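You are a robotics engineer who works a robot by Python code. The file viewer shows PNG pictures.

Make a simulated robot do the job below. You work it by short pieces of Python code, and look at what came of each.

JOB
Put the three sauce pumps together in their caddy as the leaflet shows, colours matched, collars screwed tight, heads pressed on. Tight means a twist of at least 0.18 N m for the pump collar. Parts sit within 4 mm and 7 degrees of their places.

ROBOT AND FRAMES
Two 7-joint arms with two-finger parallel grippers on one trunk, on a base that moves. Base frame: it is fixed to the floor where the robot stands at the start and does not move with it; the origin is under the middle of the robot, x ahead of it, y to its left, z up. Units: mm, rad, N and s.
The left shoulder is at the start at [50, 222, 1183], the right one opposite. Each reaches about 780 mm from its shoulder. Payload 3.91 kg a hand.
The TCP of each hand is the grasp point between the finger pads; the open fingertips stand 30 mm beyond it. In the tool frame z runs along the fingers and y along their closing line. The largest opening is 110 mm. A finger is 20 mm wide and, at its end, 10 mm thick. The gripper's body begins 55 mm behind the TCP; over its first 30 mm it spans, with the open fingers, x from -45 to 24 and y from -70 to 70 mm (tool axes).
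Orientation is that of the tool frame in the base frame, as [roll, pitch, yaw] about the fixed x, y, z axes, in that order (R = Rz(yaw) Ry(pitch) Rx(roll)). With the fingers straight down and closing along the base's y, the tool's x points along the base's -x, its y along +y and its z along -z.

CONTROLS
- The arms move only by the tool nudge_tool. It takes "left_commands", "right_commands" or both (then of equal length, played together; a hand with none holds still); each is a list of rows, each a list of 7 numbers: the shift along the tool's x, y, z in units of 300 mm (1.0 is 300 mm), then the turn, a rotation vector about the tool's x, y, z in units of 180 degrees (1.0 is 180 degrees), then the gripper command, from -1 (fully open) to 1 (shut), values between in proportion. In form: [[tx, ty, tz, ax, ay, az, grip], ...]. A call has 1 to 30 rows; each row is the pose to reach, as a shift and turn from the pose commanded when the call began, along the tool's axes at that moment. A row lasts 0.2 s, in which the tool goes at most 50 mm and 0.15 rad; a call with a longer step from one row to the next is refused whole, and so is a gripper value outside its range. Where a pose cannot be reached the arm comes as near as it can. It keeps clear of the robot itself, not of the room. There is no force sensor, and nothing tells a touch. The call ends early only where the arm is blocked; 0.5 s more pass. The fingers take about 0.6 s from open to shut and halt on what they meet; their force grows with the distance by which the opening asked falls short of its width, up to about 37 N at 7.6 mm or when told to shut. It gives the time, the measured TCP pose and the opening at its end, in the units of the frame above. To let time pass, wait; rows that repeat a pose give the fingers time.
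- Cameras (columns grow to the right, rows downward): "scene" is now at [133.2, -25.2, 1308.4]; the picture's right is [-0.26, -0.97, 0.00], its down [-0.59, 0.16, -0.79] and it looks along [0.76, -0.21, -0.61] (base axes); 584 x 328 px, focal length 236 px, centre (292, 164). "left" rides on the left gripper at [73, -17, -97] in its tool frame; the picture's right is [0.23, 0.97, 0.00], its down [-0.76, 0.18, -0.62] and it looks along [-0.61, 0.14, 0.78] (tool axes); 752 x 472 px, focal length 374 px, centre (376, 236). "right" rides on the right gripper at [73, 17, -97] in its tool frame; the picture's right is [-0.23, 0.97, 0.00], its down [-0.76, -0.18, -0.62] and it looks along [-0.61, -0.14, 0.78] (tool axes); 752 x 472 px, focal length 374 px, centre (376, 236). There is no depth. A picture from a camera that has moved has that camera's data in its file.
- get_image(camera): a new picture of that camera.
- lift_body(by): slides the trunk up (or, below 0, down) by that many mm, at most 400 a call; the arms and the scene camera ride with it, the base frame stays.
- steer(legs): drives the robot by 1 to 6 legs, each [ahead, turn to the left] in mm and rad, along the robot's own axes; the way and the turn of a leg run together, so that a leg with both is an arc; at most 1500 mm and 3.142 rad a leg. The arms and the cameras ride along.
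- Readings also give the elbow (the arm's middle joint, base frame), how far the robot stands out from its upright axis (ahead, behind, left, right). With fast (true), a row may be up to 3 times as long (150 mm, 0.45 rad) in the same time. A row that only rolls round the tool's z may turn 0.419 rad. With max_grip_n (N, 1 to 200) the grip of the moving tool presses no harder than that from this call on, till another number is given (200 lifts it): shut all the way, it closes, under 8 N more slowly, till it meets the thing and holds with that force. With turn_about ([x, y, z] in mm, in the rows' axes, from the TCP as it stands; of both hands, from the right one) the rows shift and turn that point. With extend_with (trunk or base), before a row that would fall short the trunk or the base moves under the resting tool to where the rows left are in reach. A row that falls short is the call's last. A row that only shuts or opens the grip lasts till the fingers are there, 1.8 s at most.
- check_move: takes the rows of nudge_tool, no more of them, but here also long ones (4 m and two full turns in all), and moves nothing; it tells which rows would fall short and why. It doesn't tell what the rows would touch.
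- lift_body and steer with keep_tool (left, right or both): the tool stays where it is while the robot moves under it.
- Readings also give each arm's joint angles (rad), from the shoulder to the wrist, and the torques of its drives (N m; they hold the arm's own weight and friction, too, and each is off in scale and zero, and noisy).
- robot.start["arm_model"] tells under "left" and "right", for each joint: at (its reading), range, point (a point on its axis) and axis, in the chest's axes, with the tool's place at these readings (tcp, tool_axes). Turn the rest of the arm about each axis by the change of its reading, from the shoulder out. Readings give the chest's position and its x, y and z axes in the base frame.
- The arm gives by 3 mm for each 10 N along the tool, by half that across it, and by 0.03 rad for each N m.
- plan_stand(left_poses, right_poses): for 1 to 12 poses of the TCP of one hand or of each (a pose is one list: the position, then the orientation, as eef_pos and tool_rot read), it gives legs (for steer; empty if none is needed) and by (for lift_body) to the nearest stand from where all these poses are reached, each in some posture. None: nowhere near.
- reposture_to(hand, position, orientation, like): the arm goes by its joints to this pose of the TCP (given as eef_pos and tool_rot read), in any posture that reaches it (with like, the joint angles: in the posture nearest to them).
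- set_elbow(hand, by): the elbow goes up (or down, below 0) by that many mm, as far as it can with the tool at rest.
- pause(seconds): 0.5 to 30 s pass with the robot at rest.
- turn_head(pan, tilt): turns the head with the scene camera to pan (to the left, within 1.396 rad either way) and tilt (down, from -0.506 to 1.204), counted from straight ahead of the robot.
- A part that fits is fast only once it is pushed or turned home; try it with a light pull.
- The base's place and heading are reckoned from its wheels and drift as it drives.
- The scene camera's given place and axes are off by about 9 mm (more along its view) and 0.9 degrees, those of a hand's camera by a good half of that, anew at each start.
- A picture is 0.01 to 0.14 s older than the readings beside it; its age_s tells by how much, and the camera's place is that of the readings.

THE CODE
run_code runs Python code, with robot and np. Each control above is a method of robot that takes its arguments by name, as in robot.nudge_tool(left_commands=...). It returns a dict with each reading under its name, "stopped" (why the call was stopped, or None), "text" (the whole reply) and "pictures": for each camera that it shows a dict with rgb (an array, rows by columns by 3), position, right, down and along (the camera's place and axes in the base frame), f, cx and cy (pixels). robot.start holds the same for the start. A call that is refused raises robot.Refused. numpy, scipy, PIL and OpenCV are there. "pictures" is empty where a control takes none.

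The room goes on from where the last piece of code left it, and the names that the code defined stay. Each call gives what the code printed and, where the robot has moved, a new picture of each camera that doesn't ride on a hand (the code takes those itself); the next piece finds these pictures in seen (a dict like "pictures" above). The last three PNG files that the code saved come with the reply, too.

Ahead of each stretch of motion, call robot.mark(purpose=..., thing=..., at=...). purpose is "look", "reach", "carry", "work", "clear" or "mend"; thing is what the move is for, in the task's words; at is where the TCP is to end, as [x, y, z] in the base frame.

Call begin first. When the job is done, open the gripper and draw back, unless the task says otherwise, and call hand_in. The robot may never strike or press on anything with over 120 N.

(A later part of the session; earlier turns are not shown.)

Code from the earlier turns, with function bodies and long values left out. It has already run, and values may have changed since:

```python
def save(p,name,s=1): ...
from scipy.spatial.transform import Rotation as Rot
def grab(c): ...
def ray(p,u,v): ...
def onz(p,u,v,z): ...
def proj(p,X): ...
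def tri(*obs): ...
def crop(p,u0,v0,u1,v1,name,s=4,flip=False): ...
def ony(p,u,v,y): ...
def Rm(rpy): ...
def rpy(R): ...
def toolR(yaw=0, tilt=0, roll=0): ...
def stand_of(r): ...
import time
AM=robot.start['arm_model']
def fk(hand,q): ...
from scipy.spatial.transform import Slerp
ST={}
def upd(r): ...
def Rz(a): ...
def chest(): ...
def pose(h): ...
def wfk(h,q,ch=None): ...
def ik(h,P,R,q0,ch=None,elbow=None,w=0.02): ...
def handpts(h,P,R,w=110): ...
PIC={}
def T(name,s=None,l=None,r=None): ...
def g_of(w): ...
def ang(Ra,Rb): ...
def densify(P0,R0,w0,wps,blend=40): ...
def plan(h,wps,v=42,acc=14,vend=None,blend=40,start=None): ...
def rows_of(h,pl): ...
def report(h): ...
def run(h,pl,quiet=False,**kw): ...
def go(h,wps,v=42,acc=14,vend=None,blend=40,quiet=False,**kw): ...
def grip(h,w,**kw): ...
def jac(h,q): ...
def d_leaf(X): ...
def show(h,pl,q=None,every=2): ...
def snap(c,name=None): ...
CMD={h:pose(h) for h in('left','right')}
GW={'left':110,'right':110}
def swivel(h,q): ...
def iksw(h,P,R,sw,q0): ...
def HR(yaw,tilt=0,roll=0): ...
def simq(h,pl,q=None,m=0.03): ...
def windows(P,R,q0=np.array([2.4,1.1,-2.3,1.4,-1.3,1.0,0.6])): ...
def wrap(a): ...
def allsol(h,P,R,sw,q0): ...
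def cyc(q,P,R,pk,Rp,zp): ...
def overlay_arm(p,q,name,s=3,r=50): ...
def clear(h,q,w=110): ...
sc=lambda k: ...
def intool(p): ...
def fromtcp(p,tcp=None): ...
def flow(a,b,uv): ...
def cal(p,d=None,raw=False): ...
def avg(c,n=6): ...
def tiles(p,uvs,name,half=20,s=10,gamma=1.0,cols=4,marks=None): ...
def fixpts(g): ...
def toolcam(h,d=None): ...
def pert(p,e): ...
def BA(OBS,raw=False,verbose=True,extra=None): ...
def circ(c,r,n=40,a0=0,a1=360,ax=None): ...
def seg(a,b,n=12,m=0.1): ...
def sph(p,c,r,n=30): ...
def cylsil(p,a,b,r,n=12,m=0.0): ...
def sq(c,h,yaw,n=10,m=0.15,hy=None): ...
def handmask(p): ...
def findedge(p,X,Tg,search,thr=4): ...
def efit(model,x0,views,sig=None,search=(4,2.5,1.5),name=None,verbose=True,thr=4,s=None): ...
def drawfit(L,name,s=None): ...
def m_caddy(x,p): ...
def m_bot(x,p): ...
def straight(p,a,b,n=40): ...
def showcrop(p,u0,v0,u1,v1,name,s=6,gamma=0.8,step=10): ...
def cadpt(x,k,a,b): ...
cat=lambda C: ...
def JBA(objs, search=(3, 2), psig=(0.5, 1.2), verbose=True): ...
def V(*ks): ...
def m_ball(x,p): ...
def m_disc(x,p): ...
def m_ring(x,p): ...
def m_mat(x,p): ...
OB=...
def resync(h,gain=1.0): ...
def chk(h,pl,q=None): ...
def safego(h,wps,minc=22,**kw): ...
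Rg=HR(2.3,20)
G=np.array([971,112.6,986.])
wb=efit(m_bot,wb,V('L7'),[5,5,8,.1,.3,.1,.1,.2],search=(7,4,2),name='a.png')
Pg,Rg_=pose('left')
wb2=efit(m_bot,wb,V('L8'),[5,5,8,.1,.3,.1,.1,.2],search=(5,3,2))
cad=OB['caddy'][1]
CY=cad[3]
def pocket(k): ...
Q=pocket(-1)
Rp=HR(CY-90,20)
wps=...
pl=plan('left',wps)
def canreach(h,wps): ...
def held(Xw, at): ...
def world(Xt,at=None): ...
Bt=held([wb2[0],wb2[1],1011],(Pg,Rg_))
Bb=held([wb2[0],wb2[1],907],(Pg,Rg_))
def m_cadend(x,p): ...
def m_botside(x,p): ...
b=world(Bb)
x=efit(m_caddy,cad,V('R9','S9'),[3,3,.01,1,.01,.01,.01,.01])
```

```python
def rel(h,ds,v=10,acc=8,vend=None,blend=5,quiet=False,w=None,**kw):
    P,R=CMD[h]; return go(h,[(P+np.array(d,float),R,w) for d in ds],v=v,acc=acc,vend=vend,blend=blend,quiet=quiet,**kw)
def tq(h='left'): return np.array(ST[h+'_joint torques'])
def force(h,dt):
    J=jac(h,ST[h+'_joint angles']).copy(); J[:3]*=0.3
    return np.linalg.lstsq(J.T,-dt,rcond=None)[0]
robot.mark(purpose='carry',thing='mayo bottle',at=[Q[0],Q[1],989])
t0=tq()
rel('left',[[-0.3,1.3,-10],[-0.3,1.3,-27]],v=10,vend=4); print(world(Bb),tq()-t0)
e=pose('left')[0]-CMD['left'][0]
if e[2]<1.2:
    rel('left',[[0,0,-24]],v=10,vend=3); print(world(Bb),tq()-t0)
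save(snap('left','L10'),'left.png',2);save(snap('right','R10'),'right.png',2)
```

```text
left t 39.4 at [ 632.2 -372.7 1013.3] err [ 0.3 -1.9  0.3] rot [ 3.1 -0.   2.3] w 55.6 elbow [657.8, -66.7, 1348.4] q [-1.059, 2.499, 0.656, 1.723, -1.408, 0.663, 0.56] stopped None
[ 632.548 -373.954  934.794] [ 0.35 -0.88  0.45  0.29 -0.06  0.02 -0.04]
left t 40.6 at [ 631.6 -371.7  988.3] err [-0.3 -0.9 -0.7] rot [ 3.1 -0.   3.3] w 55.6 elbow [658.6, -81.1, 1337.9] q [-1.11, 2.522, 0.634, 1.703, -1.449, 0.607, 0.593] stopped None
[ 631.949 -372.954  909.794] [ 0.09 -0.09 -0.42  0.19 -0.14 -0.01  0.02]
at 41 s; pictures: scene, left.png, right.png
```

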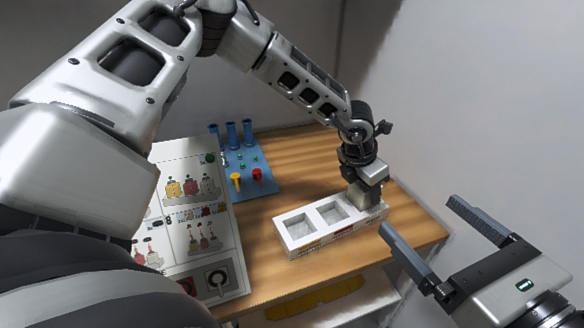

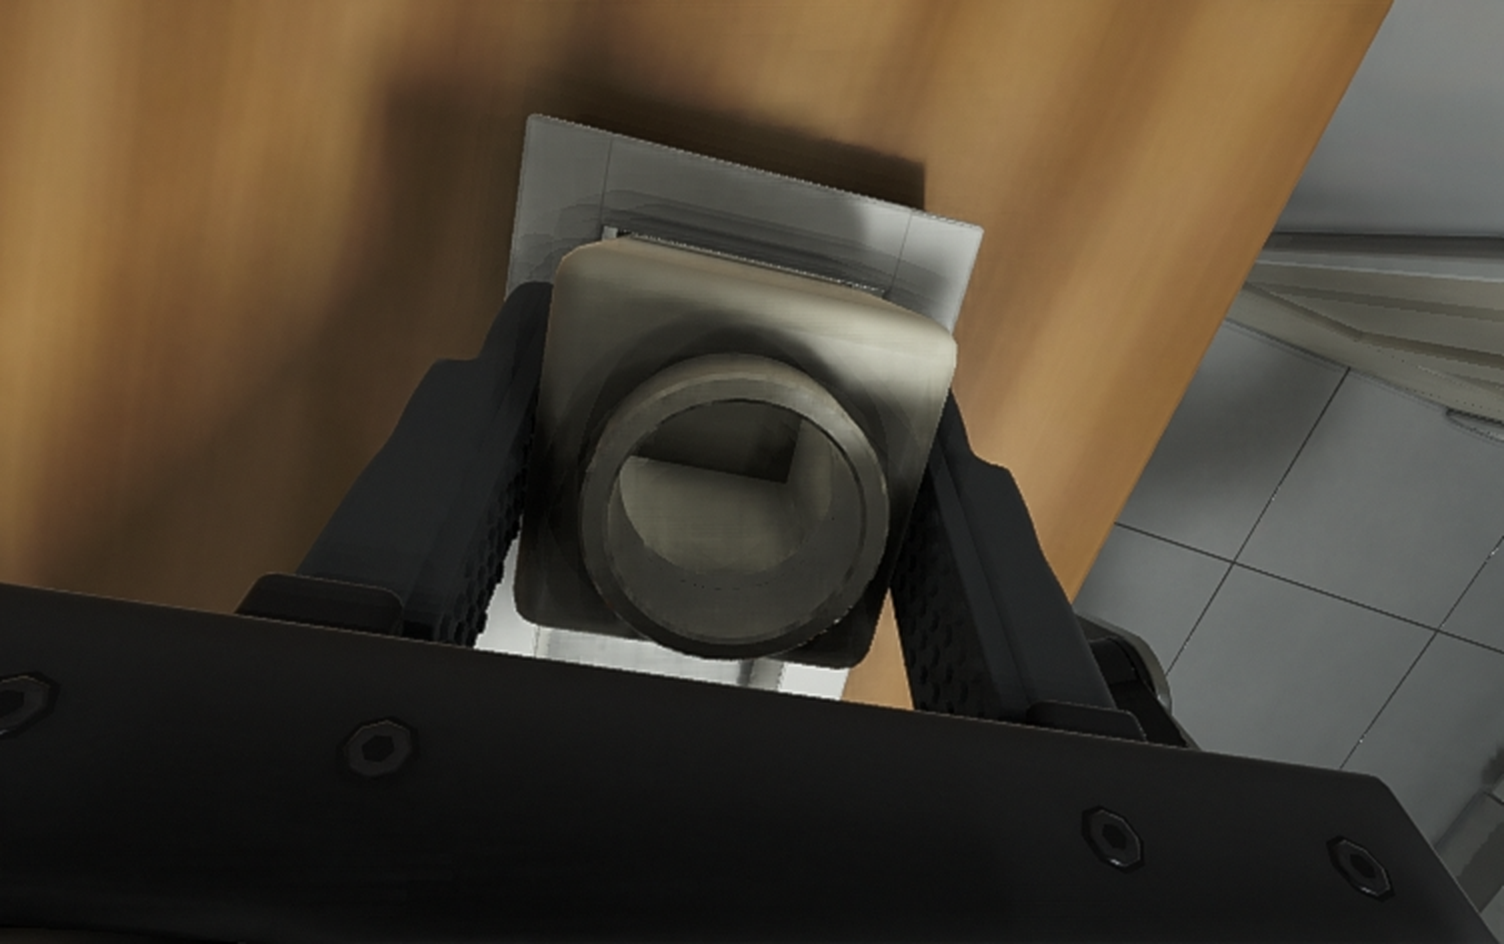

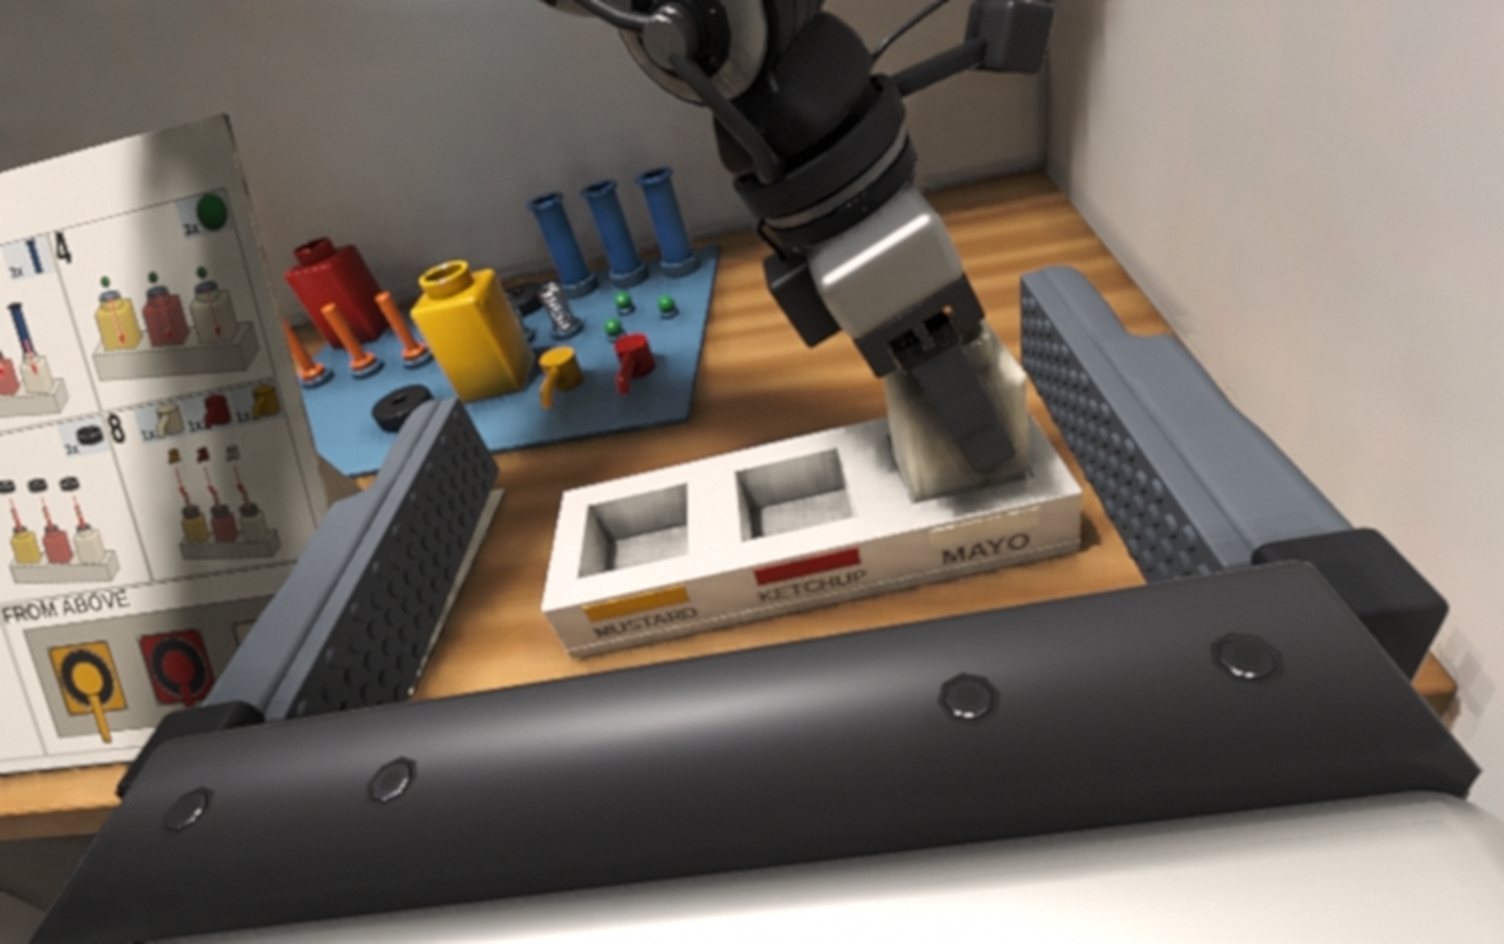

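```python
S10=snap('scene','S10')
X=tri((V('R10')[0],505,17),(V('S10')[0],385,128)); print(X,held(X[0],pose('left')))
t0=tq(); rel('left',[[0,0,-4]],v=3,acc=3); print(world(Bb),tq()-t0,force('left',tq()-t0))
```

```text
(array([ 656. , -405.1, 1123.6]), [array([-0.8,  1.5]), array([ 0.3, -0.4])]) [  80.733  -18.473 -114.708]
left t 41.2 at [ 631.6 -371.9  988.4] err [-0.3 -1.1  3.4] rot [ 0.3 -1.5  5.6] w 55.6 elbow [658.1, -79.9, 1336.2] q [-1.112, 2.522, 0.632, 1.703, -1.454, 0.602, 0.599] stopped None
[ 632.065 -373.373  909.899] [-2.36  0.78 -1.06  1.91  0.27 -0.07 -0.01] [ 4.111 -2.488  4.729  0.603  0.63  -0.208]
at 41 s; pictures: scene
```

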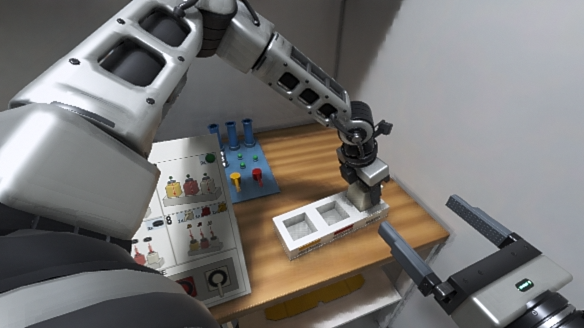

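```python
rb=OB['rb'][1]
Rg=HR(2.7,27); G=np.array([rb[0],rb[1],986.])
P,R=CMD['left']
robot.mark(purpose='clear',thing='mayo bottle',at=(P+[0,10,80]).tolist())
run('left',[(P+[0,0,3],R,74)]*2,quiet=True)
robot.mark(purpose='reach',thing='ketchup bottle',at=G.tolist())
P,R=CMD['left']
wps=[(P+[0,12,85],R,74),([790,-170,1110],HR(-45,22),74),([905,90,1105],HR(0,27),74),(G-75*Rg[:,2],Rg,74)]
pl=plan('left',wps+[(G,Rg)]); show('left',pl)
```

```text
0 [ 632. -369.  998.] 0.0 99 228 [ 659.  -72. 1342.] [-1.08  2.5   0.64  1.72 -1.43  0.62  0.58]
2 [ 634. -358. 1055.] 0.0 118 211 [ 660.  -41. 1366.] [-0.94  2.43  0.66  1.78 -1.35  0.75  0.51]
4 [ 675. -307. 1083.] 0.0 107 157 [ 668.   22. 1372.] [-0.76  2.26  0.56  1.88 -1.39  0.84  0.58]
6 [ 728. -244. 1096.] 0.0 88 117 [ 671.   92. 1353.] [-0.55  2.04  0.41  1.92 -1.48  0.96  0.64]
8 [ 780. -180. 1107.] 0.0 77 105 [ 668.  153. 1303.] [-0.25  1.79  0.24  1.9  -1.6   1.18  0.65]
10 [ 818. -106. 1109.] 0.0 -44 76 [ 652.  175. 1161.] [-0.11  1.27  0.5   1.91 -1.99  1.69  0.58]
12 [ 852.  -30. 1107.] 0.0 -44 94 [ 629.  187. 1121.] [-0.23  1.11  0.8   1.87 -2.18  1.82  0.51]
14 [ 886.   46. 1106.] 0.0 -45 139 [ 615.  196. 1107.] [-0.29  1.04  0.99  1.76 -2.32  1.83  0.46]
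16 [ 920.  119. 1091.] 0.0 -42 186 [ 607.  203. 1104.] [-0.34  1.02  1.12  1.58 -2.42  1.75  0.36]
18 [ 956.  185. 1058.] 0.0 -40 231 [ 607.  206. 1109.] [-0.36  1.03  1.18  1.29 -2.44  1.58  0.17]
20 [ 985.  202. 1010.] 0.0 -44 274 [ 618.  197. 1114.] [-0.29  1.06  1.06  1.04 -2.42  1.38  0.09]
22 [997. 203. 986.] 0.0 -44 294 [ 625.  189. 1116.] [-0.23  1.08  0.96  0.92 -2.41  1.29  0.06]
at 42 s; pictures: scene
```

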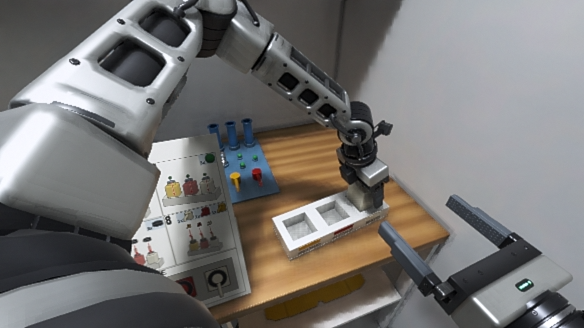

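```python
lib4=r'''
_A={h:(np.array(AM[h]['axis'])/np.linalg.norm(AM[h]['axis'],axis=1)[:,None],np.array(AM[h]['point']),np.array(AM[h]['at']),np.array(AM[h]['tcp']),np.array(AM[h]['tool_axes']).T) for h in AM}
_K={h:np.array([[[0,-a[2],a[1]],[a[2],0,-a[0]],[-a[1],a[0],0]] for a in _A[h][0]]) for h in AM}
_K2={h:_K[h]@_K[h] for h in AM}; I3=np.eye(3)
def fk(h,q):
    ax,pt,at,tcp,TA=_A[h]; d=np.asarray(q)-at
    Ri=I3+np.sin(d)[:,None,None]*_K[h]+(1-np.cos(d))[:,None,None]*_K2[h]
    ti=pt-np.einsum('ijk,ik->ij',Ri,pt); R=I3;t=np.zeros(3);pts=np.empty((7,3));axs=np.empty((7,3))
    for i in range(7):
        pts[i]=R@pt[i]+t;axs[i]=R@ax[i];t=R@ti[i]+t;R=R@Ri[i]
    return R@tcp+t,R@TA,pts,axs
def simq(h,pl,q=None,m=0.043,sub=3):
    q=np.array(ST[h+'_joint angles'] if q is None else q,float); out=[]
    rg=np.array(AM[h]['range'])+[m,-m]; c,C=chest(); E6=1e-4*np.eye(6)
    for P,R,w in pl:
        Pc=C.T@(P-c);Rc=C.T@R
        for gain in [1/(sub-i) for i in range(sub)]+[1]:
            p,Rr,pts,ax=fk(h,q); D=Rc@Rr.T; e=np.r_[(Pc-p)/300,0.5*(D[2,1]-D[1,2]),0.5*(D[0,2]-D[2,0]),0.5*(D[1,0]-D[0,1])]*gain
            r=p-pts; J=np.vstack([(ax[:,[1,2,0]]*r[:,[2,0,1]]-ax[:,[2,0,1]]*r[:,[1,2,0]]).T/300,ax.T]); free=np.ones(7); fix=np.zeros(7)
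            for _ in range(3):
                Jf=J*free; dq=Jf.T@np.linalg.solve(Jf@Jf.T+E6,e-J@fix)+fix
                qn=np.clip(q+dq,rg[:,0],rg[:,1]); bad=(np.abs(qn-q-dq)>1e-9)&(free>0)
                if not bad.any(): break
                free[bad]=0; fix[bad]=(qn-q)[bad]
            q=qn
        out.append(q.copy())
    return out
def handpts(h,P,R,w=110):
    s=-1 if h=='left' else 1
    L=[[x,y*(w/2+10),30] for x in(-10,10) for y in(-1,1)]+[[x,y,z] for x in(-45,24) for y in(-70,70) for z in(-55,-85)]+[[100,s*17+y,z] for y in(-20,20) for z in(-90,-130)]
    return np.array(L)@R.T+P
def score(h,wps,q=None,start=None):
    pl=plan(h,wps,start=start); qs=simq(h,pl,q); cl=np.array([clear(h,x,p[2])[:2] for x,p in zip(qs,pl)]); er=max(np.linalg.norm(wfk(h,x)[0]-p[0]) for x,p in zip(qs,pl))
    return int(cl[:,0].min()),int(cl[:,1].min()),round(er,1),round(min(x[1] for x in qs),2),len(pl),qs[-1]
'''
exec(lib4)
t0=time.time();out=[]
for vx,vy in((730,-200),(790,-170),(850,-170),(880,-220)):
  for vz in (1100,1170,1230):
    for tl in (5,22,40):
      for hd in (-75,-45,-10):
        wps=[(P+[0,12,85],R,74),([vx,vy,vz],HR(hd,tl),74),([905,90,1105],HR(0,27),74),(G-75*Rg[:,2],Rg,74),(G,Rg)]
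        out.append(score('left',wps)[:5]+((vx,vy,vz,tl,hd),))
print(time.time()-t0)
for o in sorted(out,reverse=True)[:20]: print(o)
```

```text
2.09782338142395
(49, 141, np.float64(0.1), np.float64(1.75), 28, (880, -220, 1100, 40, -10))
(49, 104, np.float64(0.1), np.float64(1.75), 27, (850, -170, 1100, 40, -10))
(48, 150, np.float64(0.1), np.float64(1.75), 28, (880, -220, 1100, 22, -10))
(48, 114, np.float64(0.1), np.float64(1.75), 27, (850, -170, 1100, 22, -10))
(48, 70, np.float64(0.1), np.float64(1.75), 27, (790, -170, 1100, 22, -10))
(47, 139, np.float64(0.1), np.float64(1.75), 28, (880, -220, 1170, 40, -10))
(47, 88, np.float64(0.1), np.float64(1.75), 27, (790, -170, 1100, 5, -10))
(47, 51, np.float64(0.1), np.float64(1.75), 29, (730, -200, 1100, 5, -10))
(46, 160, np.float64(0.5), np.float64(1.75), 28, (880, -220, 1100, 5, -10))
(46, 151, np.float64(0.1), np.float64(1.75), 28, (880, -220, 1170, 22, -10))
(46, 127, np.float64(0.1), np.float64(1.75), 27, (850, -170, 1100, 5, -10))
(46, 103, np.float64(0.1), np.float64(1.75), 27, (850, -170, 1170, 40, -10))
(46, 70, np.float64(0.2), np.float64(1.72), 24, (730, -200, 1100, 5, -45))
(46, 64, np.float64(0.1), np.float64(1.75), 28, (790, -170, 1170, 40, -10))
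(46, 53, np.float64(0.1), np.float64(1.75), 29, (730, -200, 1170, 22, -10))
(46, 37, np.float64(0.1), np.float64(1.75), 29, (730, -200, 1170, 40, -10))
(45, 147, np.float64(0.1), np.float64(1.75), 29, (880, -220, 1230, 40, -10))
(45, 118, np.float64(0.1), np.float64(1.75), 27, (850, -170, 1170, 22, -10))
(45, 85, np.float64(0.1), np.float64(1.75), 27, (790, -170, 1170, 22, -10))
(44, 162, np.float64(0.1), np.float64(1.75), 28, (880, -220, 1170, 5, -10))
at 42 s; pictures: none, as the robot has not moved
```

```python
lib5=r'''
def nullshift(h,q,d):
    q=np.array(q,float); rg=np.array(AM[h]['range'])
    for _ in range(4):
        n=np.linalg.svd(jac(h,q))[2][-1]; s=np.sign(wfk(h,q+n*1e-3)[2][3][2]-wfk(h,q)[2][3][2]); q=q+n*s*d/4
    return q
def hdtl(R):
    y=R[:,1]; z=R[:,2]; hd=np.degrees(np.arctan2(y[0],-y[1])); f=np.array([np.cos(np.radians(hd)),np.sin(np.radians(hd)),0])
    return hd,np.degrees(np.arctan2(z@f,-z[2]))
def robust(h,wps):
    pl=plan(h,wps); res=[]
    for d,m in((0,0.043),(-0.12,0.043),(0,0.1)):
        qs=simq(h,pl,nullshift(h,ST[h+'_joint angles'],d) if d else None,m)
        cl=np.array([clear(h,x,p[2])[:2] for x,p in zip(qs,pl)]); res.append((cl[:,0].min(),cl[:,1].min(),max(np.linalg.norm(wfk(h,x)[0]-p[0]) for x,p in zip(qs,pl))))
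        if d==0 and m<0.05:
            dq=np.abs(np.diff(np.array([ST[h+'_joint angles']]+qs),axis=0)).max(); qe=qs[-1]
    res=np.array(res); return int(res[:,0].min()),int(res[:,1].min()),round(float(res[0,2]),1),len(pl),round(float(dq),2),qe
def bestvia(pre,post,zs=(1110,),w=None,xy=((760,-190),(800,-170),(850,-170),(880,-210)),top=3):
    R0=pre[-1][1] if pre else CMD['left'][1]; R1=post[0][1]; sl=Slerp([0,1],Rot.from_matrix([R0,R1])); out=[]
    for vx,vy in xy:
        for vz in zs:
            for f in (0.15,0.5,0.85):
                via=(np.array([vx,vy,vz],float),sl(f).as_matrix(),w,70); r=robust('left',pre+[via]+post)
                out.append((min(r[0],55)+min(r[1],60)*0.5-r[3]*1.0-r[2]*10-max(0,r[4]-0.3)*40,r[:5],(vx,vy,vz,f),pre+[via]+post,r[5]))
    out.sort(key=lambda o:-o[0])
    for o in out[:top]: print(round(o[0],1),o[1],o[2],o[4].round(2))
    return out[0][3]
'''
exec(lib5); print(hdtl(HR(-40,25)))
wps=bestvia([(P+[0,12,85],R,74)],[([905,90,1105],HR(0,27),74),(G-75*Rg[:,2],Rg,74),(G,Rg,74)],w=74)
```

```text
(np.float64(-39.99999999999999), np.float64(25.000000000000004))
49.0 (47, 76, 0.1, 27, 0.25) (800, -170, 1110, 0.85) [ 0.77  1.75 -1.46  0.92 -1.12  0.67  0.2 ]
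48.2 (46, 112, 0.1, 26, 0.32) (850, -170, 1110, 0.85) [ 0.77  1.75 -1.46  0.92 -1.12  0.67  0.2 ]
47.4 (47, 144, 0.1, 27, 0.34) (880, -210, 1110, 0.85) [ 0.77  1.75 -1.46  0.92 -1.12  0.67  0.2 ]
at 42 s; pictures: none, as the robot has not moved
```

```python
wps[1]=(np.array([830,-170,1110.]),wps[1][1],74,70)
safego('left',wps[:2])
snap('left','L11');snap('right','R11');snap('scene','S11')
rr=robust('left',wps[2:]); print(rr)
if rr[0]>35:
    safego('left',wps[2:-1])
    save(snap('left','L12'),'left.png',2)
save(PIC['R11'],'right.png',2)
```

```text
rows 15 clear arm/hand [96 99] ik err 0.1 q end [-0.38  2.06  0.16  1.79 -1.63  1.09  1.29] elbow [ 662.  108. 1365.]
left t 45.1 at [ 830.1 -170.8 1109.5] err [ 0.1 -0.8 -0.5] rot [-3.4  0.5  4.2] w 73.7 elbow [661.2, 106.1, 1366.1] q [-0.386, 2.056, 0.169, 1.787, -1.632, 1.087, 1.302] stopped None
   clear now (102, 107) chest z 1240.3
(46, 109, 0.0, 15, 0.28, array([ 0.772,  1.751, -1.459,  0.922, -1.118,  0.675,  0.204]))
rows 13 clear arm/hand [ 86 109] ik err 0.0 q end [ 0.73  1.99 -1.34  1.22 -1.22  0.74  0.35] elbow [ 608.  235. 1320.]
left t 48.1 at [ 961.8  199.7 1051.3] err [-1.1 -1.3 -1.5] rot [ 2.3 -0.7 -0.9] w 73.7 elbow [608.2, 235.5, 1322.6] q [0.707, 1.995, -1.335, 1.232, -1.215, 0.723, 0.36] stopped None
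   clear now (87, 238) chest z 1239.9
at 48 s; pictures: scene, left.png, right.png
```

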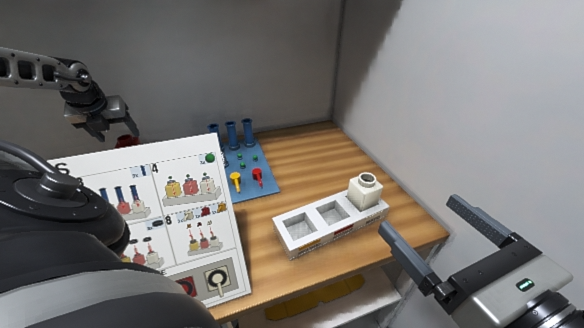

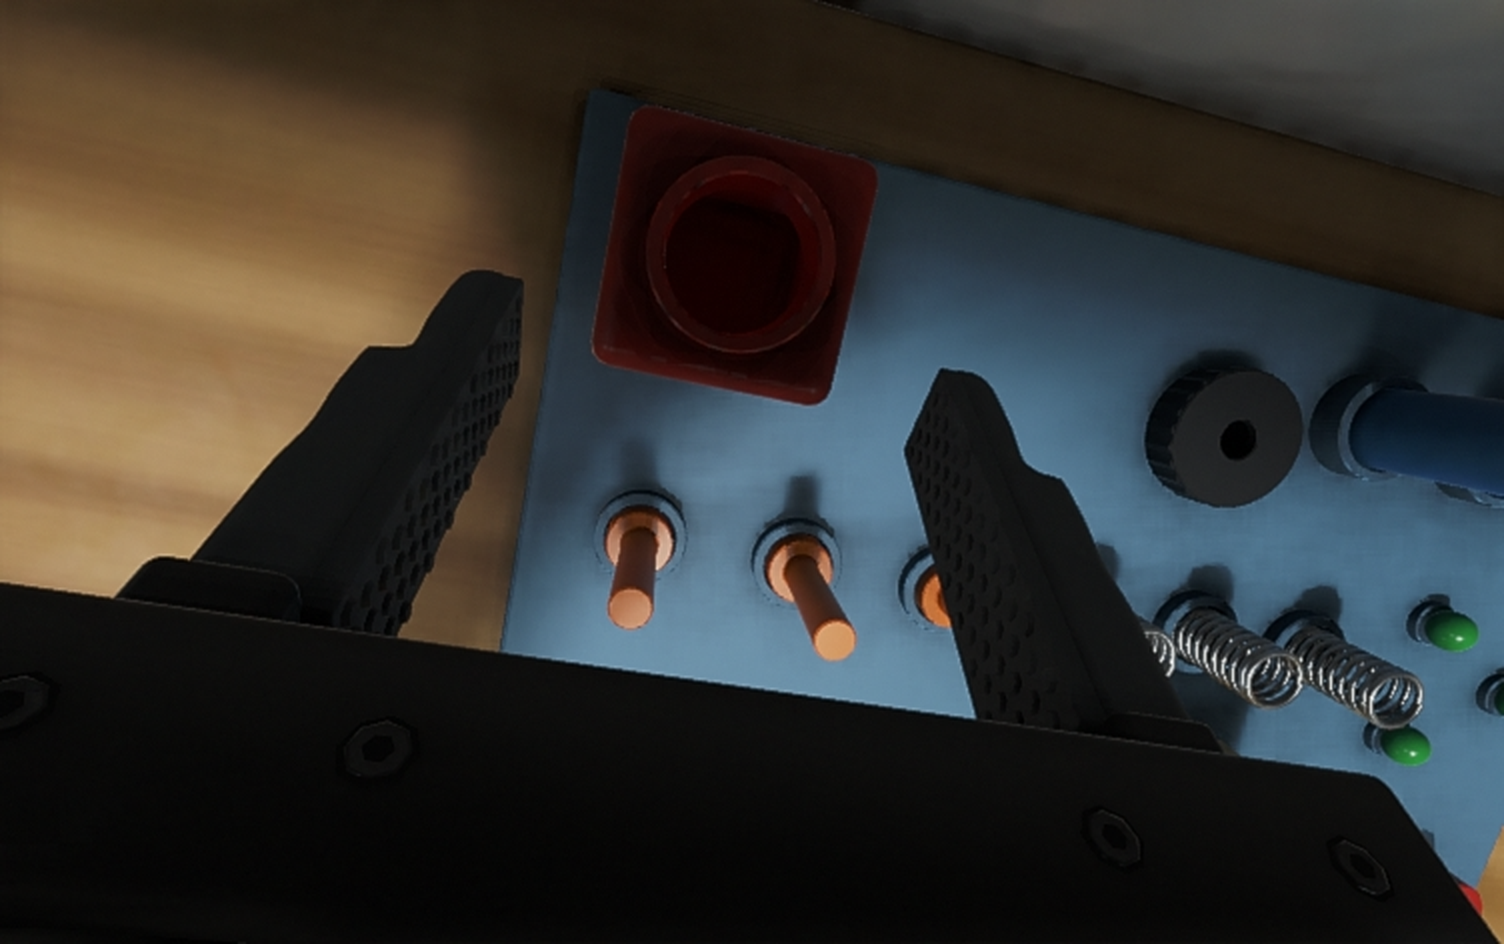

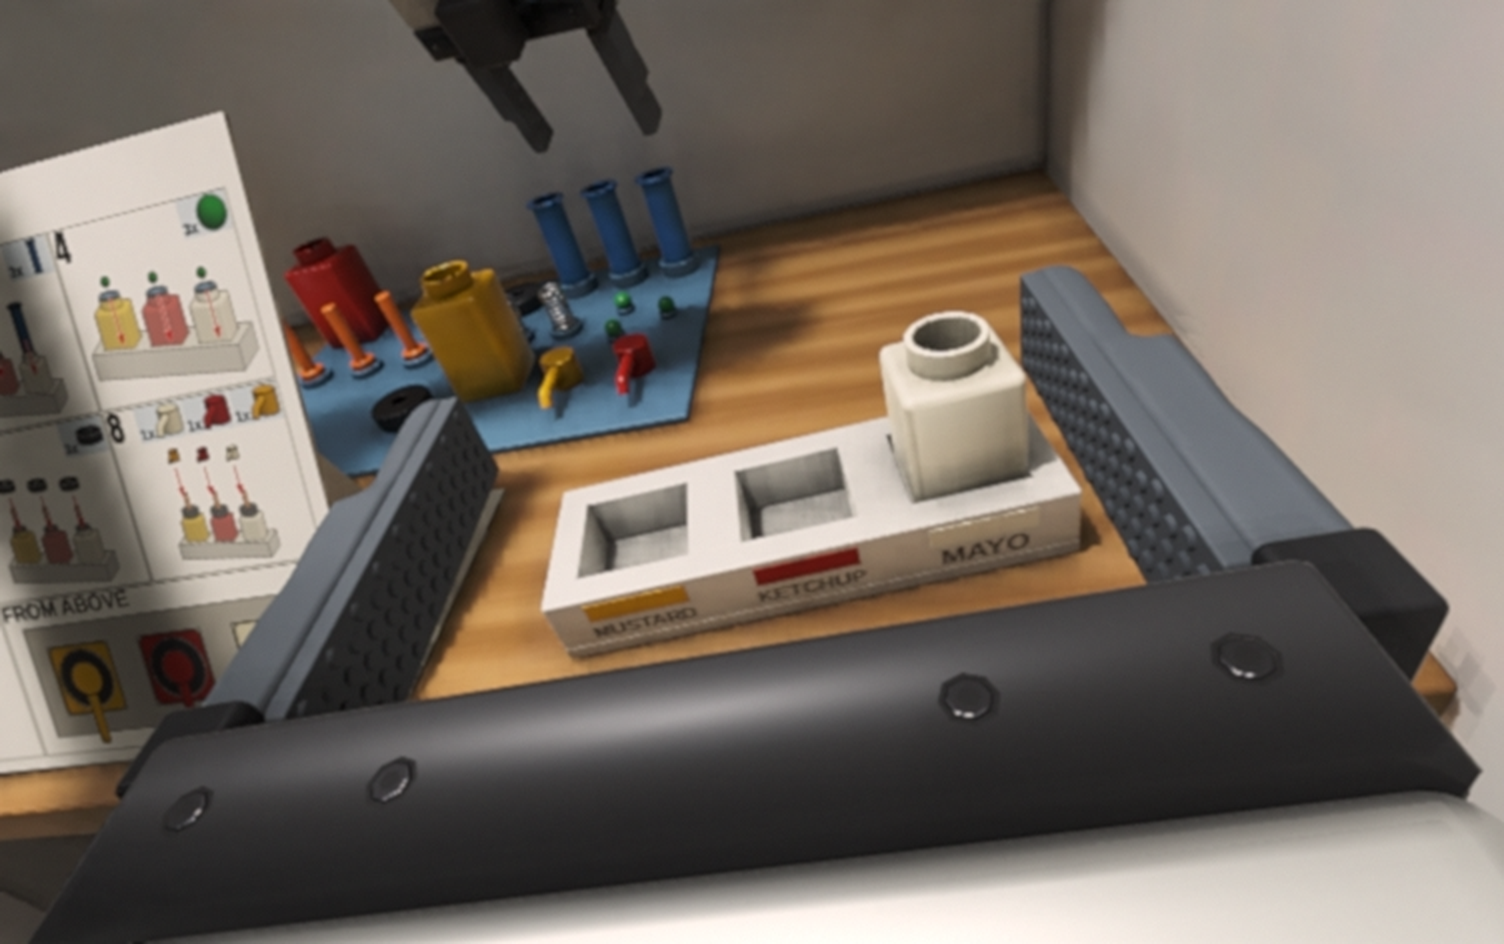

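```python
sgb=[5,5,8,.15,.3,.1,.1,.2]
rb=efit(m_bot,[rb[0],rb[1],2.7,27.5,994.5,18.7,15.3,1011],V('L12'),sgb,search=(7,4,2),thr=2,name='a.png')
assert np.hypot(*(rb[:2]-G[:2]))<4
Rg=HR(rb[2],27); G=np.array([rb[0],rb[1],986.])
safego('left',[(G-40*Rg[:,2],Rg,72),(G,Rg,72)],v=25,acc=12,blend=12)
snap('left','L13'); rb1=efit(m_bot,rb,V('L13'),sgb,search=(7,4,2),thr=2)
assert np.hypot(*(rb1[:2]-pose('left')[0][:2]))<3
grip('left',0,max_grip_n=30)
snap('left','L14'); AT=pose('left'); rb2=efit(m_bot,rb1,V('L14'),sgb,search=(5,3,2),thr=2,name='b.png')
Bb=held([rb2[0]*.5+rb[0]*.5,AT[0][1],907],AT); print(Bb)
Q=pocket(0); Rp=HR(CY-90,27)
T=np.r_[Q[:2],960]-Rp@Bb
wps=bestvia([(G+[-4,0,60],Rg),([915,70,1118],HR(0,27))],[(T+[12,12,45],Rp),(T,Rp),(T-[0,0,50],Rp)],zs=(1118,))
```

```text
fit [ 996.79  201.95    2.29   27.13  994.23   18.73   15.24 1011.01] sd [0.03 0.03 0.22 0.05 0.27 0.03 0.03 0.18] n [112] med px 0.12
rows 5 clear arm/hand [ 48 245] ik err 0.1 q end [ 0.76  1.75 -1.45  0.93 -1.11  0.67  0.19] elbow [ 644.  206. 1267.]
left t 49.6 at [996.  200.1 986.2] err [-0.8 -1.9  0.2] rot [ 5.  -0.6 -0.4] w 72.7 elbow [643.6, 205.1, 1271.4] q [0.733, 1.759, -1.436, 0.944, -1.115, 0.661, 0.211] stopped None
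   clear now (49, 293) chest z 1239.9
fit [ 997.89  202.45    1.98   27.25  994.1    18.68   15.2  1011.07] sd [0.03 0.02 0.17 0.06 0.2  0.04 0.03 0.15] n [108] med px 0.14
Traceback (most recent call last):
  File "code51", line 8, in <module>
    assert np.hypot(*(rb1[:2]-pose('left')[0][:2]))<3
           ^^^^^^^^^^^^^^^^^^^^^^^^^^^^^^^^^^^^^^^^^^
AssertionError
at 50 s; pictures: scene, a.png
```

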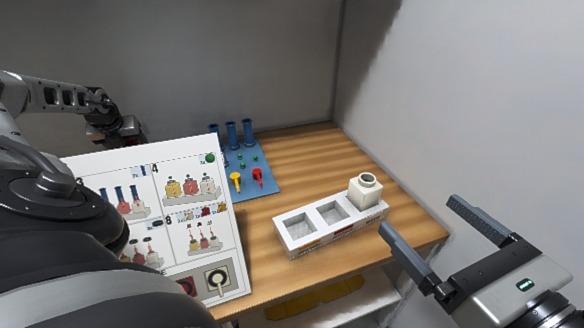

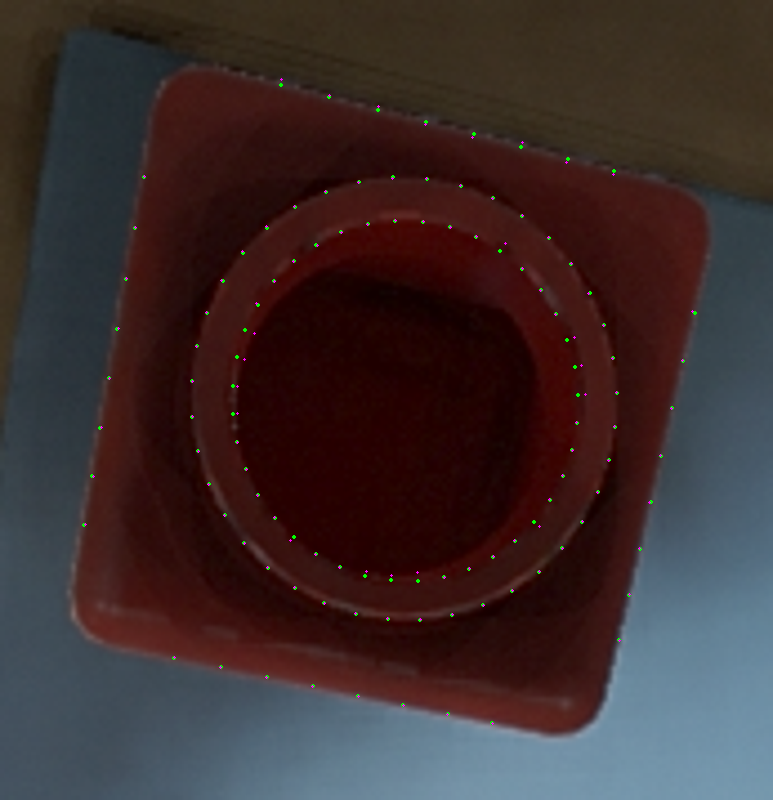

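```python
P,R=CMD['left']; run('left',[(P+[0.6,2,0],R,62),(P+[0.6,2,0],R,0)],max_grip_n=30)
snap('left','L14'); AT=pose('left')
OB['rb']=[m_bot,rb.copy(),['L6','L12','L13']]; OB['wb']=[m_bot,wb.copy(),['L6','L7']]
for n in('mat','ball2','ball3','colB','pis2','pis3'): OB[n][2].append('L12')
for n in('colB','ball2'): OB[n][2].append('L7')
for n in('mat','colB'): OB[n][2].append('L13')
for n in('mat','ball1','ball2','ball3','rhead','yhead','yb'): OB[n][2].append('L11')
OB['cadend']=None; OB.pop('cadend')
JBA(OB,search=(3,2))
rb2=efit(m_bot,OB['rb'][1],V('L14'),sgb,search=(5,3,2),thr=2,name='b.png')
```

```text
left t 50.7 at [996.7 202.2 984.2] err [-0.7 -1.8 -1.8] rot [ 3.3 -2.6  1.7] w 55.7 elbow [646.0, 204.0, 1266.4] q [0.737, 1.756, -1.442, 0.932, -1.101, 0.661, 0.197] stopped None
[[ 3.72 -0.95  8.54  7.11  3.79  0.54]
 [ 1.72 -1.99 -4.06 -0.06  7.33  7.19]
 [ 1.84  5.28 -1.02 -3.8  -0.78  7.22]] 
 [[0.15 0.37 0.58 0.85 0.65 0.66]
 [0.22 0.38 0.61 1.2  1.17 0.86]
 [1.38 1.9  1.21 2.95 2.03 1.74]] [  9.41  28.73   0.38  23.28 -64.13  25.    45.59  55.23]
L11 [-0.2  0.5  0.5  0.5  0.3  0.5]
L12 [ 0.2  0.5  0.4  0.9 -0.8  0.8]
L13 [-0.3  0.1 -0.4 -1.   0.6 -0.3]
L2 [ 0.1  0.5 -0.4 -0.1  0.9  0.2]
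L3 [ 0.5 -1.  -0.2 -1.2 -0.2 -0.8]
L4 [ 0.6 -0.2  0.2  0.6 -0.7 -0.4]
L6 [-0.2 -0.4 -0.2  0.3  0.5  0.5]
L7 [-0.2 -0.1  0.5 -0.5  0.3 -0.4]
R2 [-0.3  0.7 -0.1  0.5  0.8  0.6]
S2 [0. 0. 0. 0. 0. 0.]
left_1 [-0.2 -0.5 -0.2 -1.3  0.8  0.5]
caddy [ 617.94 -287.65  941.17    9.55  131.84   46.09   85.95   29.13] sd [0.36 0.28 0.5 ] {'left_1': (165, 0.15), 'L2': (1, 0.3), 'L3': (24, 0.26), 'R2': (176, 0.17), 'S2': (176, 0.11)}
yb [ 845.1   -15.24    5.06   27.9   993.44   18.81   15.53 1010.55] sd [0.29 0.23 0.44] {'L2': (111, 0.24), 'L3': (107, 0.3), 'L4': (112, 0.42), 'R2': (110, 0.56), 'L11': (110, 0.4)}
mat [899.67  28.48 906.71   2.51 154.35 218.69] sd [0.3  0.22 0.57] {'left_1': (46, 0.13), 'L2': (72, 0.13), 'L3': (45, 0.29), 'L4': (48, 0.15), 'R2': (81, 0.46), 'S2': (72, 0.23), 'L6': (47, 0.18), 'L12': (42, 0.21), 'L13': (25, 0.27), 'L11': (31, 0.35)}
ball1 [ 918.19 -155.83  917.46    7.97] sd [0.33 0.25 0.59] {'left_1': (30, 0.14), 'L2': (30, 0.18), 'L3': (30, 0.2), 'L4': (28, 0.33), 'R2': (30, 0.33), 'S2': (30, 0.12), 'L6': (30, 0.23), 'L11': (30, 0.18)}
ball2 [ 941.17 -109.68  917.68    7.85] sd [0.32 0.24 0.57] {'left_1': (30, 0.11), 'L2': (30, 0.28), 'L3': (29, 0.14), 'L4': (30, 0.21), 'R2': (29, 0.41), 'S2': (30, 0.17), 'L6': (30, 0.15), 'L12': (30, 0.2), 'L7': (30, 0.21), 'L11': (30, 0.24)}
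ball3 [ 891.36 -111.96  917.42    7.9 ] sd [0.31 0.24 0.59] {'left_1': (30, 0.16), 'L2': (30, 0.14), 'L3': (29, 0.19), 'L4': (30, 0.41), 'R2': (30, 0.3), 'S2': (30, 0.13), 'L12': (30, 0.17), 'L11': (30, 0.13)}
rhead [ 829.38 -146.72  932.94   13.66] sd [0.31 0.25 0.59] {'left_1': (30, 0.12), 'L2': (30, 0.1), 'L3': (30, 0.47), 'L4': (13, 0.26), 'R2': (30, 0.43), 'L11': (30, 0.38)}
yhead [826.57 -84.67 933.55  13.76] sd [0.31 0.24 0.58] {'left_1': (30, 0.19), 'L2': (30, 0.16), 'L3': (30, 0.22), 'L4': (30, 0.16), 'R2': (30, 0.23)}
colB [990.66  13.02 924.29  24.15   6.9 ] sd [0.33 0.23 0.58] {'L2': (50, 0.37), 'L3': (44, 0.15), 'L4': (33, 0.22), 'L6': (31, 0.17), 'L12': (49, 0.24), 'L7': (46, 0.4), 'L13': (50, 0.32)}
colF [813.41  59.14 923.92  24.33   7.16] sd [0.34 0.37 0.81] {'L2': (26, 0.16), 'L4': (50, 0.17)}
cyl1 [1012.41 -152.66 1002.32   18.62   11.35] sd [1.25 0.39 0.94] {'left_1': (47, 0.19), 'L2': (50, 0.19), 'R2': (50, 0.56)}
cyl2 [1011.01  -98.67 1001.97   18.29   11.6 ] sd [1.3  0.54 0.95] {'L2': (50, 0.14), 'R2': (50, 0.53)}
cyl3 [1008.13  -44.57 1002.01   18.53   11.63] sd [0.35 0.27 0.57] {'L2': (50, 0.34), 'L3': (40, 0.12), 'R2': (50, 0.59), 'L6': (49, 0.12)}
pis1 [911.8   95.27 976.97   5.82] sd [0.33 0.26 0.63] {'L2': (30, 0.17), 'L4': (29, 0.18), 'L6': (30, 0.51)}
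pis2 [909.53 151.16 976.91   5.92] sd [0.34 0.26 0.61] {'L2': (30, 0.19), 'L4': (30, 0.15), 'L6': (30, 0.39), 'L12': (30, 0.44)}
pis3 [907.01 206.78 976.77   5.6 ] sd [0.37 0.3  0.63] {'L2': (30, 0.26), 'L4': (17, 0.15), 'L12': (30, 0.19)}
rb [ 997.17  202.38    2.44   27.51  992.39   18.82   15.42 1010.81] sd [0.38 0.28 0.28] {'L6': (82, 0.21), 'L12': (105, 0.2), 'L13': (84, 0.72)}
wb [ 971.09  112.24    2.4    27.82  992.76   18.89   15.45 1010.02] sd [0.35 0.25 0.3 ] {'L6': (110, 0.22), 'L7': (97, 0.24)}
fit [ 997.83  202.38    2.28   27.49  992.53   18.54   15.73 1010.71] sd [0.04 0.03 0.21 0.06 0.2  0.04 0.03 0.15] n [80] med px 0.22
at 51 s; pictures: scene, b.png
```

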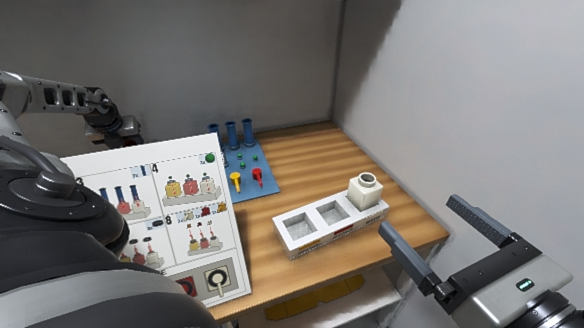

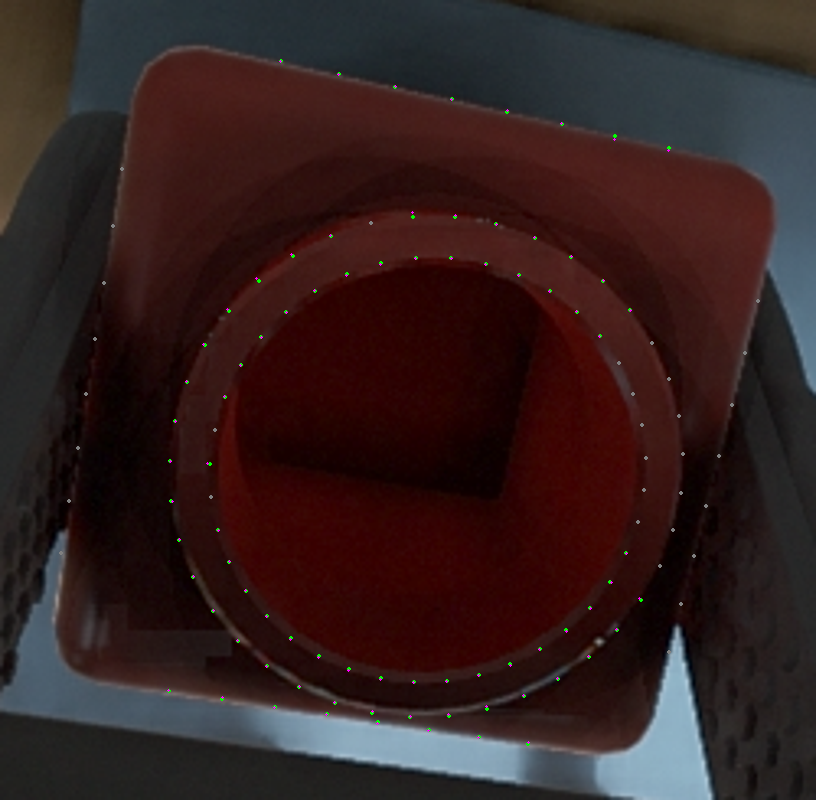

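```python
cad=OB['caddy'][1]; CY=cad[3]
Bb=held([997.3,202.3,906.7],AT); print(Bb)
Q=pocket(0); Rp=HR(CY-90,27)
T=np.r_[Q[:2],958]-Rp@Bb
wps=bestvia([(G+[-4,0,60],Rg),([915,70,1118],HR(0,27))],[(T+[10,10,50],Rp),(T,Rp),(T-[0,0,50],Rp)],zs=(1118,))
robot.mark(purpose='carry',thing='ketchup bottle',at=(T-[0,0,48]).tolist())
safego('left',wps[:-1])
save(snap('left','L15'),'left.png',2);save(snap('right','R15'),'right.png',2);snap('scene','S15');
b=world(Bb); print('bottom',b,'pocket',Q)
x=efit(m_botside,[b[0],b[1],b[2],CY,40],V('R15'),[0.3,5,.01,.01,.01],name='b.png')
x=efit(m_caddy,cad,V('R15','S15'),[3,3,.01,1,.01,.01,.01,.01])
```

```text
[-34.838   0.173  69.231]
-41.0 (-46, 104, 0.2, 23, 0.26) (850, -170, 1118, 0.5) [ 0.46  0.95 -0.54  2.1  -2.23  1.41  0.39]
-42.0 (-46, 63, 0.0, 26, 0.17) (800, -170, 1118, 0.85) [ 0.56  1.03 -0.68  2.1  -2.19  1.33  0.46]
-43.0 (-46, 86, 0.0, 27, 0.17) (850, -170, 1118, 0.85) [ 0.57  1.03 -0.69  2.1  -2.19  1.33  0.46]
rows 22 clear arm/hand [-46 104] ik err 0.2 q end [ 0.58  0.96 -0.51  2.14 -2.13  1.54  0.42] elbow [ 663.   60. 1100.]
0 [997. 204. 996.] 0.0 52 291 [ 642.  208. 1271.] [ 0.74  1.77 -1.42  0.93 -1.11  0.69  0.19]
2 [ 987.  192. 1048.] 0.0 78 264 [ 626.  222. 1300.] [ 0.71  1.89 -1.27  1.08 -1.23  0.79  0.3 ]
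4 [ 950.  130. 1085.] 0.0 106 218 [ 607.  228. 1339.] [ 0.62  2.03 -1.1   1.4  -1.39  0.83  0.59]
6 [ 915.   63. 1115.] 0.0 122 174 [ 599.  224. 1360.] [ 0.56  2.09 -0.92  1.62 -1.48  0.92  0.79]
8 [ 892.  -15. 1118.] 0.0 116 137 [ 616.  213. 1348.] [ 0.5   2.01 -0.74  1.72 -1.54  0.97  0.78]
10 [ 871.  -94. 1118.] 0.0 92 118 [ 645.  192. 1310.] [ 0.39  1.83 -0.46  1.75 -1.64  1.1   0.7 ]
12 [ 837. -163. 1115.] 0.2 -25 117 [ 673.  150. 1196.] [ 0.42  1.39 -0.14  1.78 -1.93  1.49  0.53]
14 [ 773. -207. 1107.] 0.0 -42 115 [ 676.  128. 1171.] [ 0.52  1.28 -0.22  1.92 -1.94  1.54  0.48]
16 [ 699. -243. 1096.] 0.0 -45 104 [ 676.  100. 1146.] [ 0.59  1.16 -0.31  2.07 -1.96  1.59  0.45]
18 [ 633. -275. 1081.] 0.0 -45 120 [ 673.   61. 1120.] [ 0.67  1.01 -0.44  2.15 -2.01  1.63  0.42]
20 [ 620. -286. 1043.] 0.0 -46 133 [ 665.   60. 1104.] [ 0.6   0.97 -0.5   2.15 -2.11  1.55  0.42]
21 [ 618. -287. 1036.] 0.0 -46 135 [ 663.   60. 1100.] [ 0.58  0.96 -0.51  2.14 -2.13  1.54  0.42]
Traceback (most recent call last):
  File "code53", line 8, in <module>
    safego('left',wps[:-1])
    ~~~~~~^^^^^^^^^^^^^^^^^
  File "code37", line 12, in safego
    if c<minc or er>2.5: show(h,pl); raise RuntimeError('unsafe')
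                                     ^^^^^^^^^^^^^^^^^^^^^^^^^^^^
RuntimeError: unsafe
at 51 s; pictures: none, as the robot has not moved
```

```python
out=[]
post=[(T+[10,10,50],Rp),(T,Rp),(T-[0,0,50],Rp)]
for h1 in (0,20):
 for vx,vy in((760,-190),(800,-170),(850,-170),(900,-200)):
  for vz in (1118,1180):
   for hd in (10,-15,-40):
    for tl in (15,27,40):
        wps=[(G+[-4,0,60],Rg),([915,70,1118],HR(h1,27)),([vx,vy,vz],HR(hd,tl),None,70)]+post
        out.append(score('left',wps)[:5]+((h1,vx,vy,vz,tl,hd),))
for o in sorted(out,reverse=True)[:10]: print(o)
pl=plan('left',[(G+[-4,0,60],Rg),([960,150,1100],Rg)]); q1=simq('left',pl)[-1]; print(swivel('left',q1),clear('left',q1))
for sw in (40,30,20,10):
    q,e=iksw('left',pl[-1][0],pl[-1][1],sw,q1); print(sw,clear('left',q),score('left',[([830,-170,1118],HR(-40,27),None,70)]+post,q,pl[-1]))
```

```text
(34, 74, np.float64(0.0), np.float64(1.77), 26, (20, 760, -190, 1180, 40, -40))
(34, 74, np.float64(0.0), np.float64(1.77), 25, (0, 760, -190, 1180, 40, -40))
(34, 65, np.float64(0.0), np.float64(1.77), 27, (20, 800, -170, 1180, 40, -15))
(34, 65, np.float64(0.0), np.float64(1.77), 27, (0, 800, -170, 1180, 40, -15))
(34, 56, np.float64(0.0), np.float64(1.77), 28, (20, 760, -190, 1180, 40, -15))
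(34, 56, np.float64(0.0), np.float64(1.77), 28, (0, 760, -190, 1180, 40, -15))
(33, 113, np.float64(0.0), np.float64(1.77), 27, (20, 900, -200, 1180, 40, -40))
(33, 103, np.float64(0.0), np.float64(1.77), 26, (20, 850, -170, 1180, 27, -40))
(33, 103, np.float64(0.0), np.float64(1.77), 24, (0, 850, -170, 1180, 27, -40))
(33, 99, np.float64(0.0), np.float64(1.77), 26, (20, 850, -170, 1180, 40, -40))
59.662429291415805 (111, 228, array([ 606.,  229., 1338.]))
40 (138, 228, array([ 611.,  194., 1380.])) (52, 101, np.float64(0.0), np.float64(2.14), 20, array([-0.859,  2.404,  0.293,  2.105, -2.11 ,  0.391,  1.201]))
30 (147, 228, array([ 616.,  171., 1397.])) (52, 101, np.float64(0.0), np.float64(2.19), 20, array([-0.859,  2.404,  0.293,  2.105, -2.11 ,  0.391,  1.201]))
20 (154, 228, array([ 621.,  145., 1409.])) (52, 101, np.float64(0.0), np.float64(2.25), 20, array([-0.859,  2.404,  0.293,  2.105, -2.11 ,  0.391,  1.201]))
10 (158, 228, array([ 627.,  118., 1416.])) (52, 101, np.float64(0.0), np.float64(2.3), 20, array([-0.859,  2.404,  0.293,  2.105, -2.11 ,  0.391,  1.201]))
at 51 s; pictures: none, as the robot has not moved
```

```python
robot.mark(purpose='carry',thing='ketchup bottle',at=(T-[0,0,48]).tolist())
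safego('left',[(G+[-4,0,60],Rg),([960,150,1105],Rg)])
upd(robot.set_elbow(hand='left',by=60)); report('left')
wps=[([830,-165,1118],HR(-40,27),None,70),(T+[10,10,50],Rp),(T,Rp)]
rr=robust('left',wps); print(rr); assert rr[0]>35
safego('left',wps)
save(snap('left','L15'),'left.png',2);save(snap('right','R15'),'right.png',2);snap('scene','S15');
b=world(Bb); print('bottom',b,'pocket',Q)
x=efit(m_botside,[b[0],b[1],b[2],CY,40],V('R15'),[0.3,5,.01,.01,.01],name='b.png')
x=efit(m_caddy,cad,V('R15','S15'),[3,3,.01,1,.01,.01,.01,.01])
```

```text
rows 7 clear arm/hand [ 52 227] ik err 0.0 q end [ 0.64  2.03 -1.08  1.32 -1.34  0.89  0.51] elbow [ 605.  230. 1339.]
left t 52.5 at [ 957.   149.2 1104.8] err [-3.  -0.8 -0.2] rot [-0.6  2.2  0.7] w 55.7 elbow [603.4, 234.2, 1341.1] q [0.661, 2.032, -1.093, 1.332, -1.354, 0.897, 0.522] stopped None
   clear now (112, 225) chest z 1240.8
left t 53.9 at [ 957.3  149.3 1104.9] err [-2.7 -0.7 -0.1] rot [-2.4  2.1 -0.2] w 55.7 elbow [612.4, 181.0, 1391.8] q [0.183, 2.168, -1.04, 1.332, -0.866, 0.641, 0.34] stopped None
(68, 99, 0.0, 19, 0.21, array([-0.648,  2.514,  0.181,  2.14 , -1.776,  0.301,  0.99 ]))
rows 19 clear arm/hand [68 99] ik err 0.0 q end [-0.65  2.51  0.18  2.14 -1.78  0.3   0.99] elbow [ 630.  -15. 1423.]
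left t 58.1 at [ 616.2 -287.1 1034. ] err [-1.8  0.1 -1.5] rot [-0.4 -2.4  0.3] w 55.7 elbow [657.5, 13.4, 1382.5] q [-0.721, 2.321, 0.349, 2.145, -1.796, 0.508, 0.897] stopped None
   clear now (72, 135) chest z 1240.8
bottom [ 616.281 -287.541  956.499] pocket [ 617.935 -287.653  941.166]
fit [ 616.25 -287.3   956.5     9.55   40.  ] sd [0.29 0.13 0.01 0.01 0.01] n [17] med px 0.25
fit [ 618.77 -286.69  941.17    9.57  131.84   46.09   85.95   29.13] sd [0.1  0.07 0.01 0.07 0.01 0.01 0.01 0.01] n [140, 135] med px 0.4
at 58 s; pictures: scene, left.png, right.png, b.png
```

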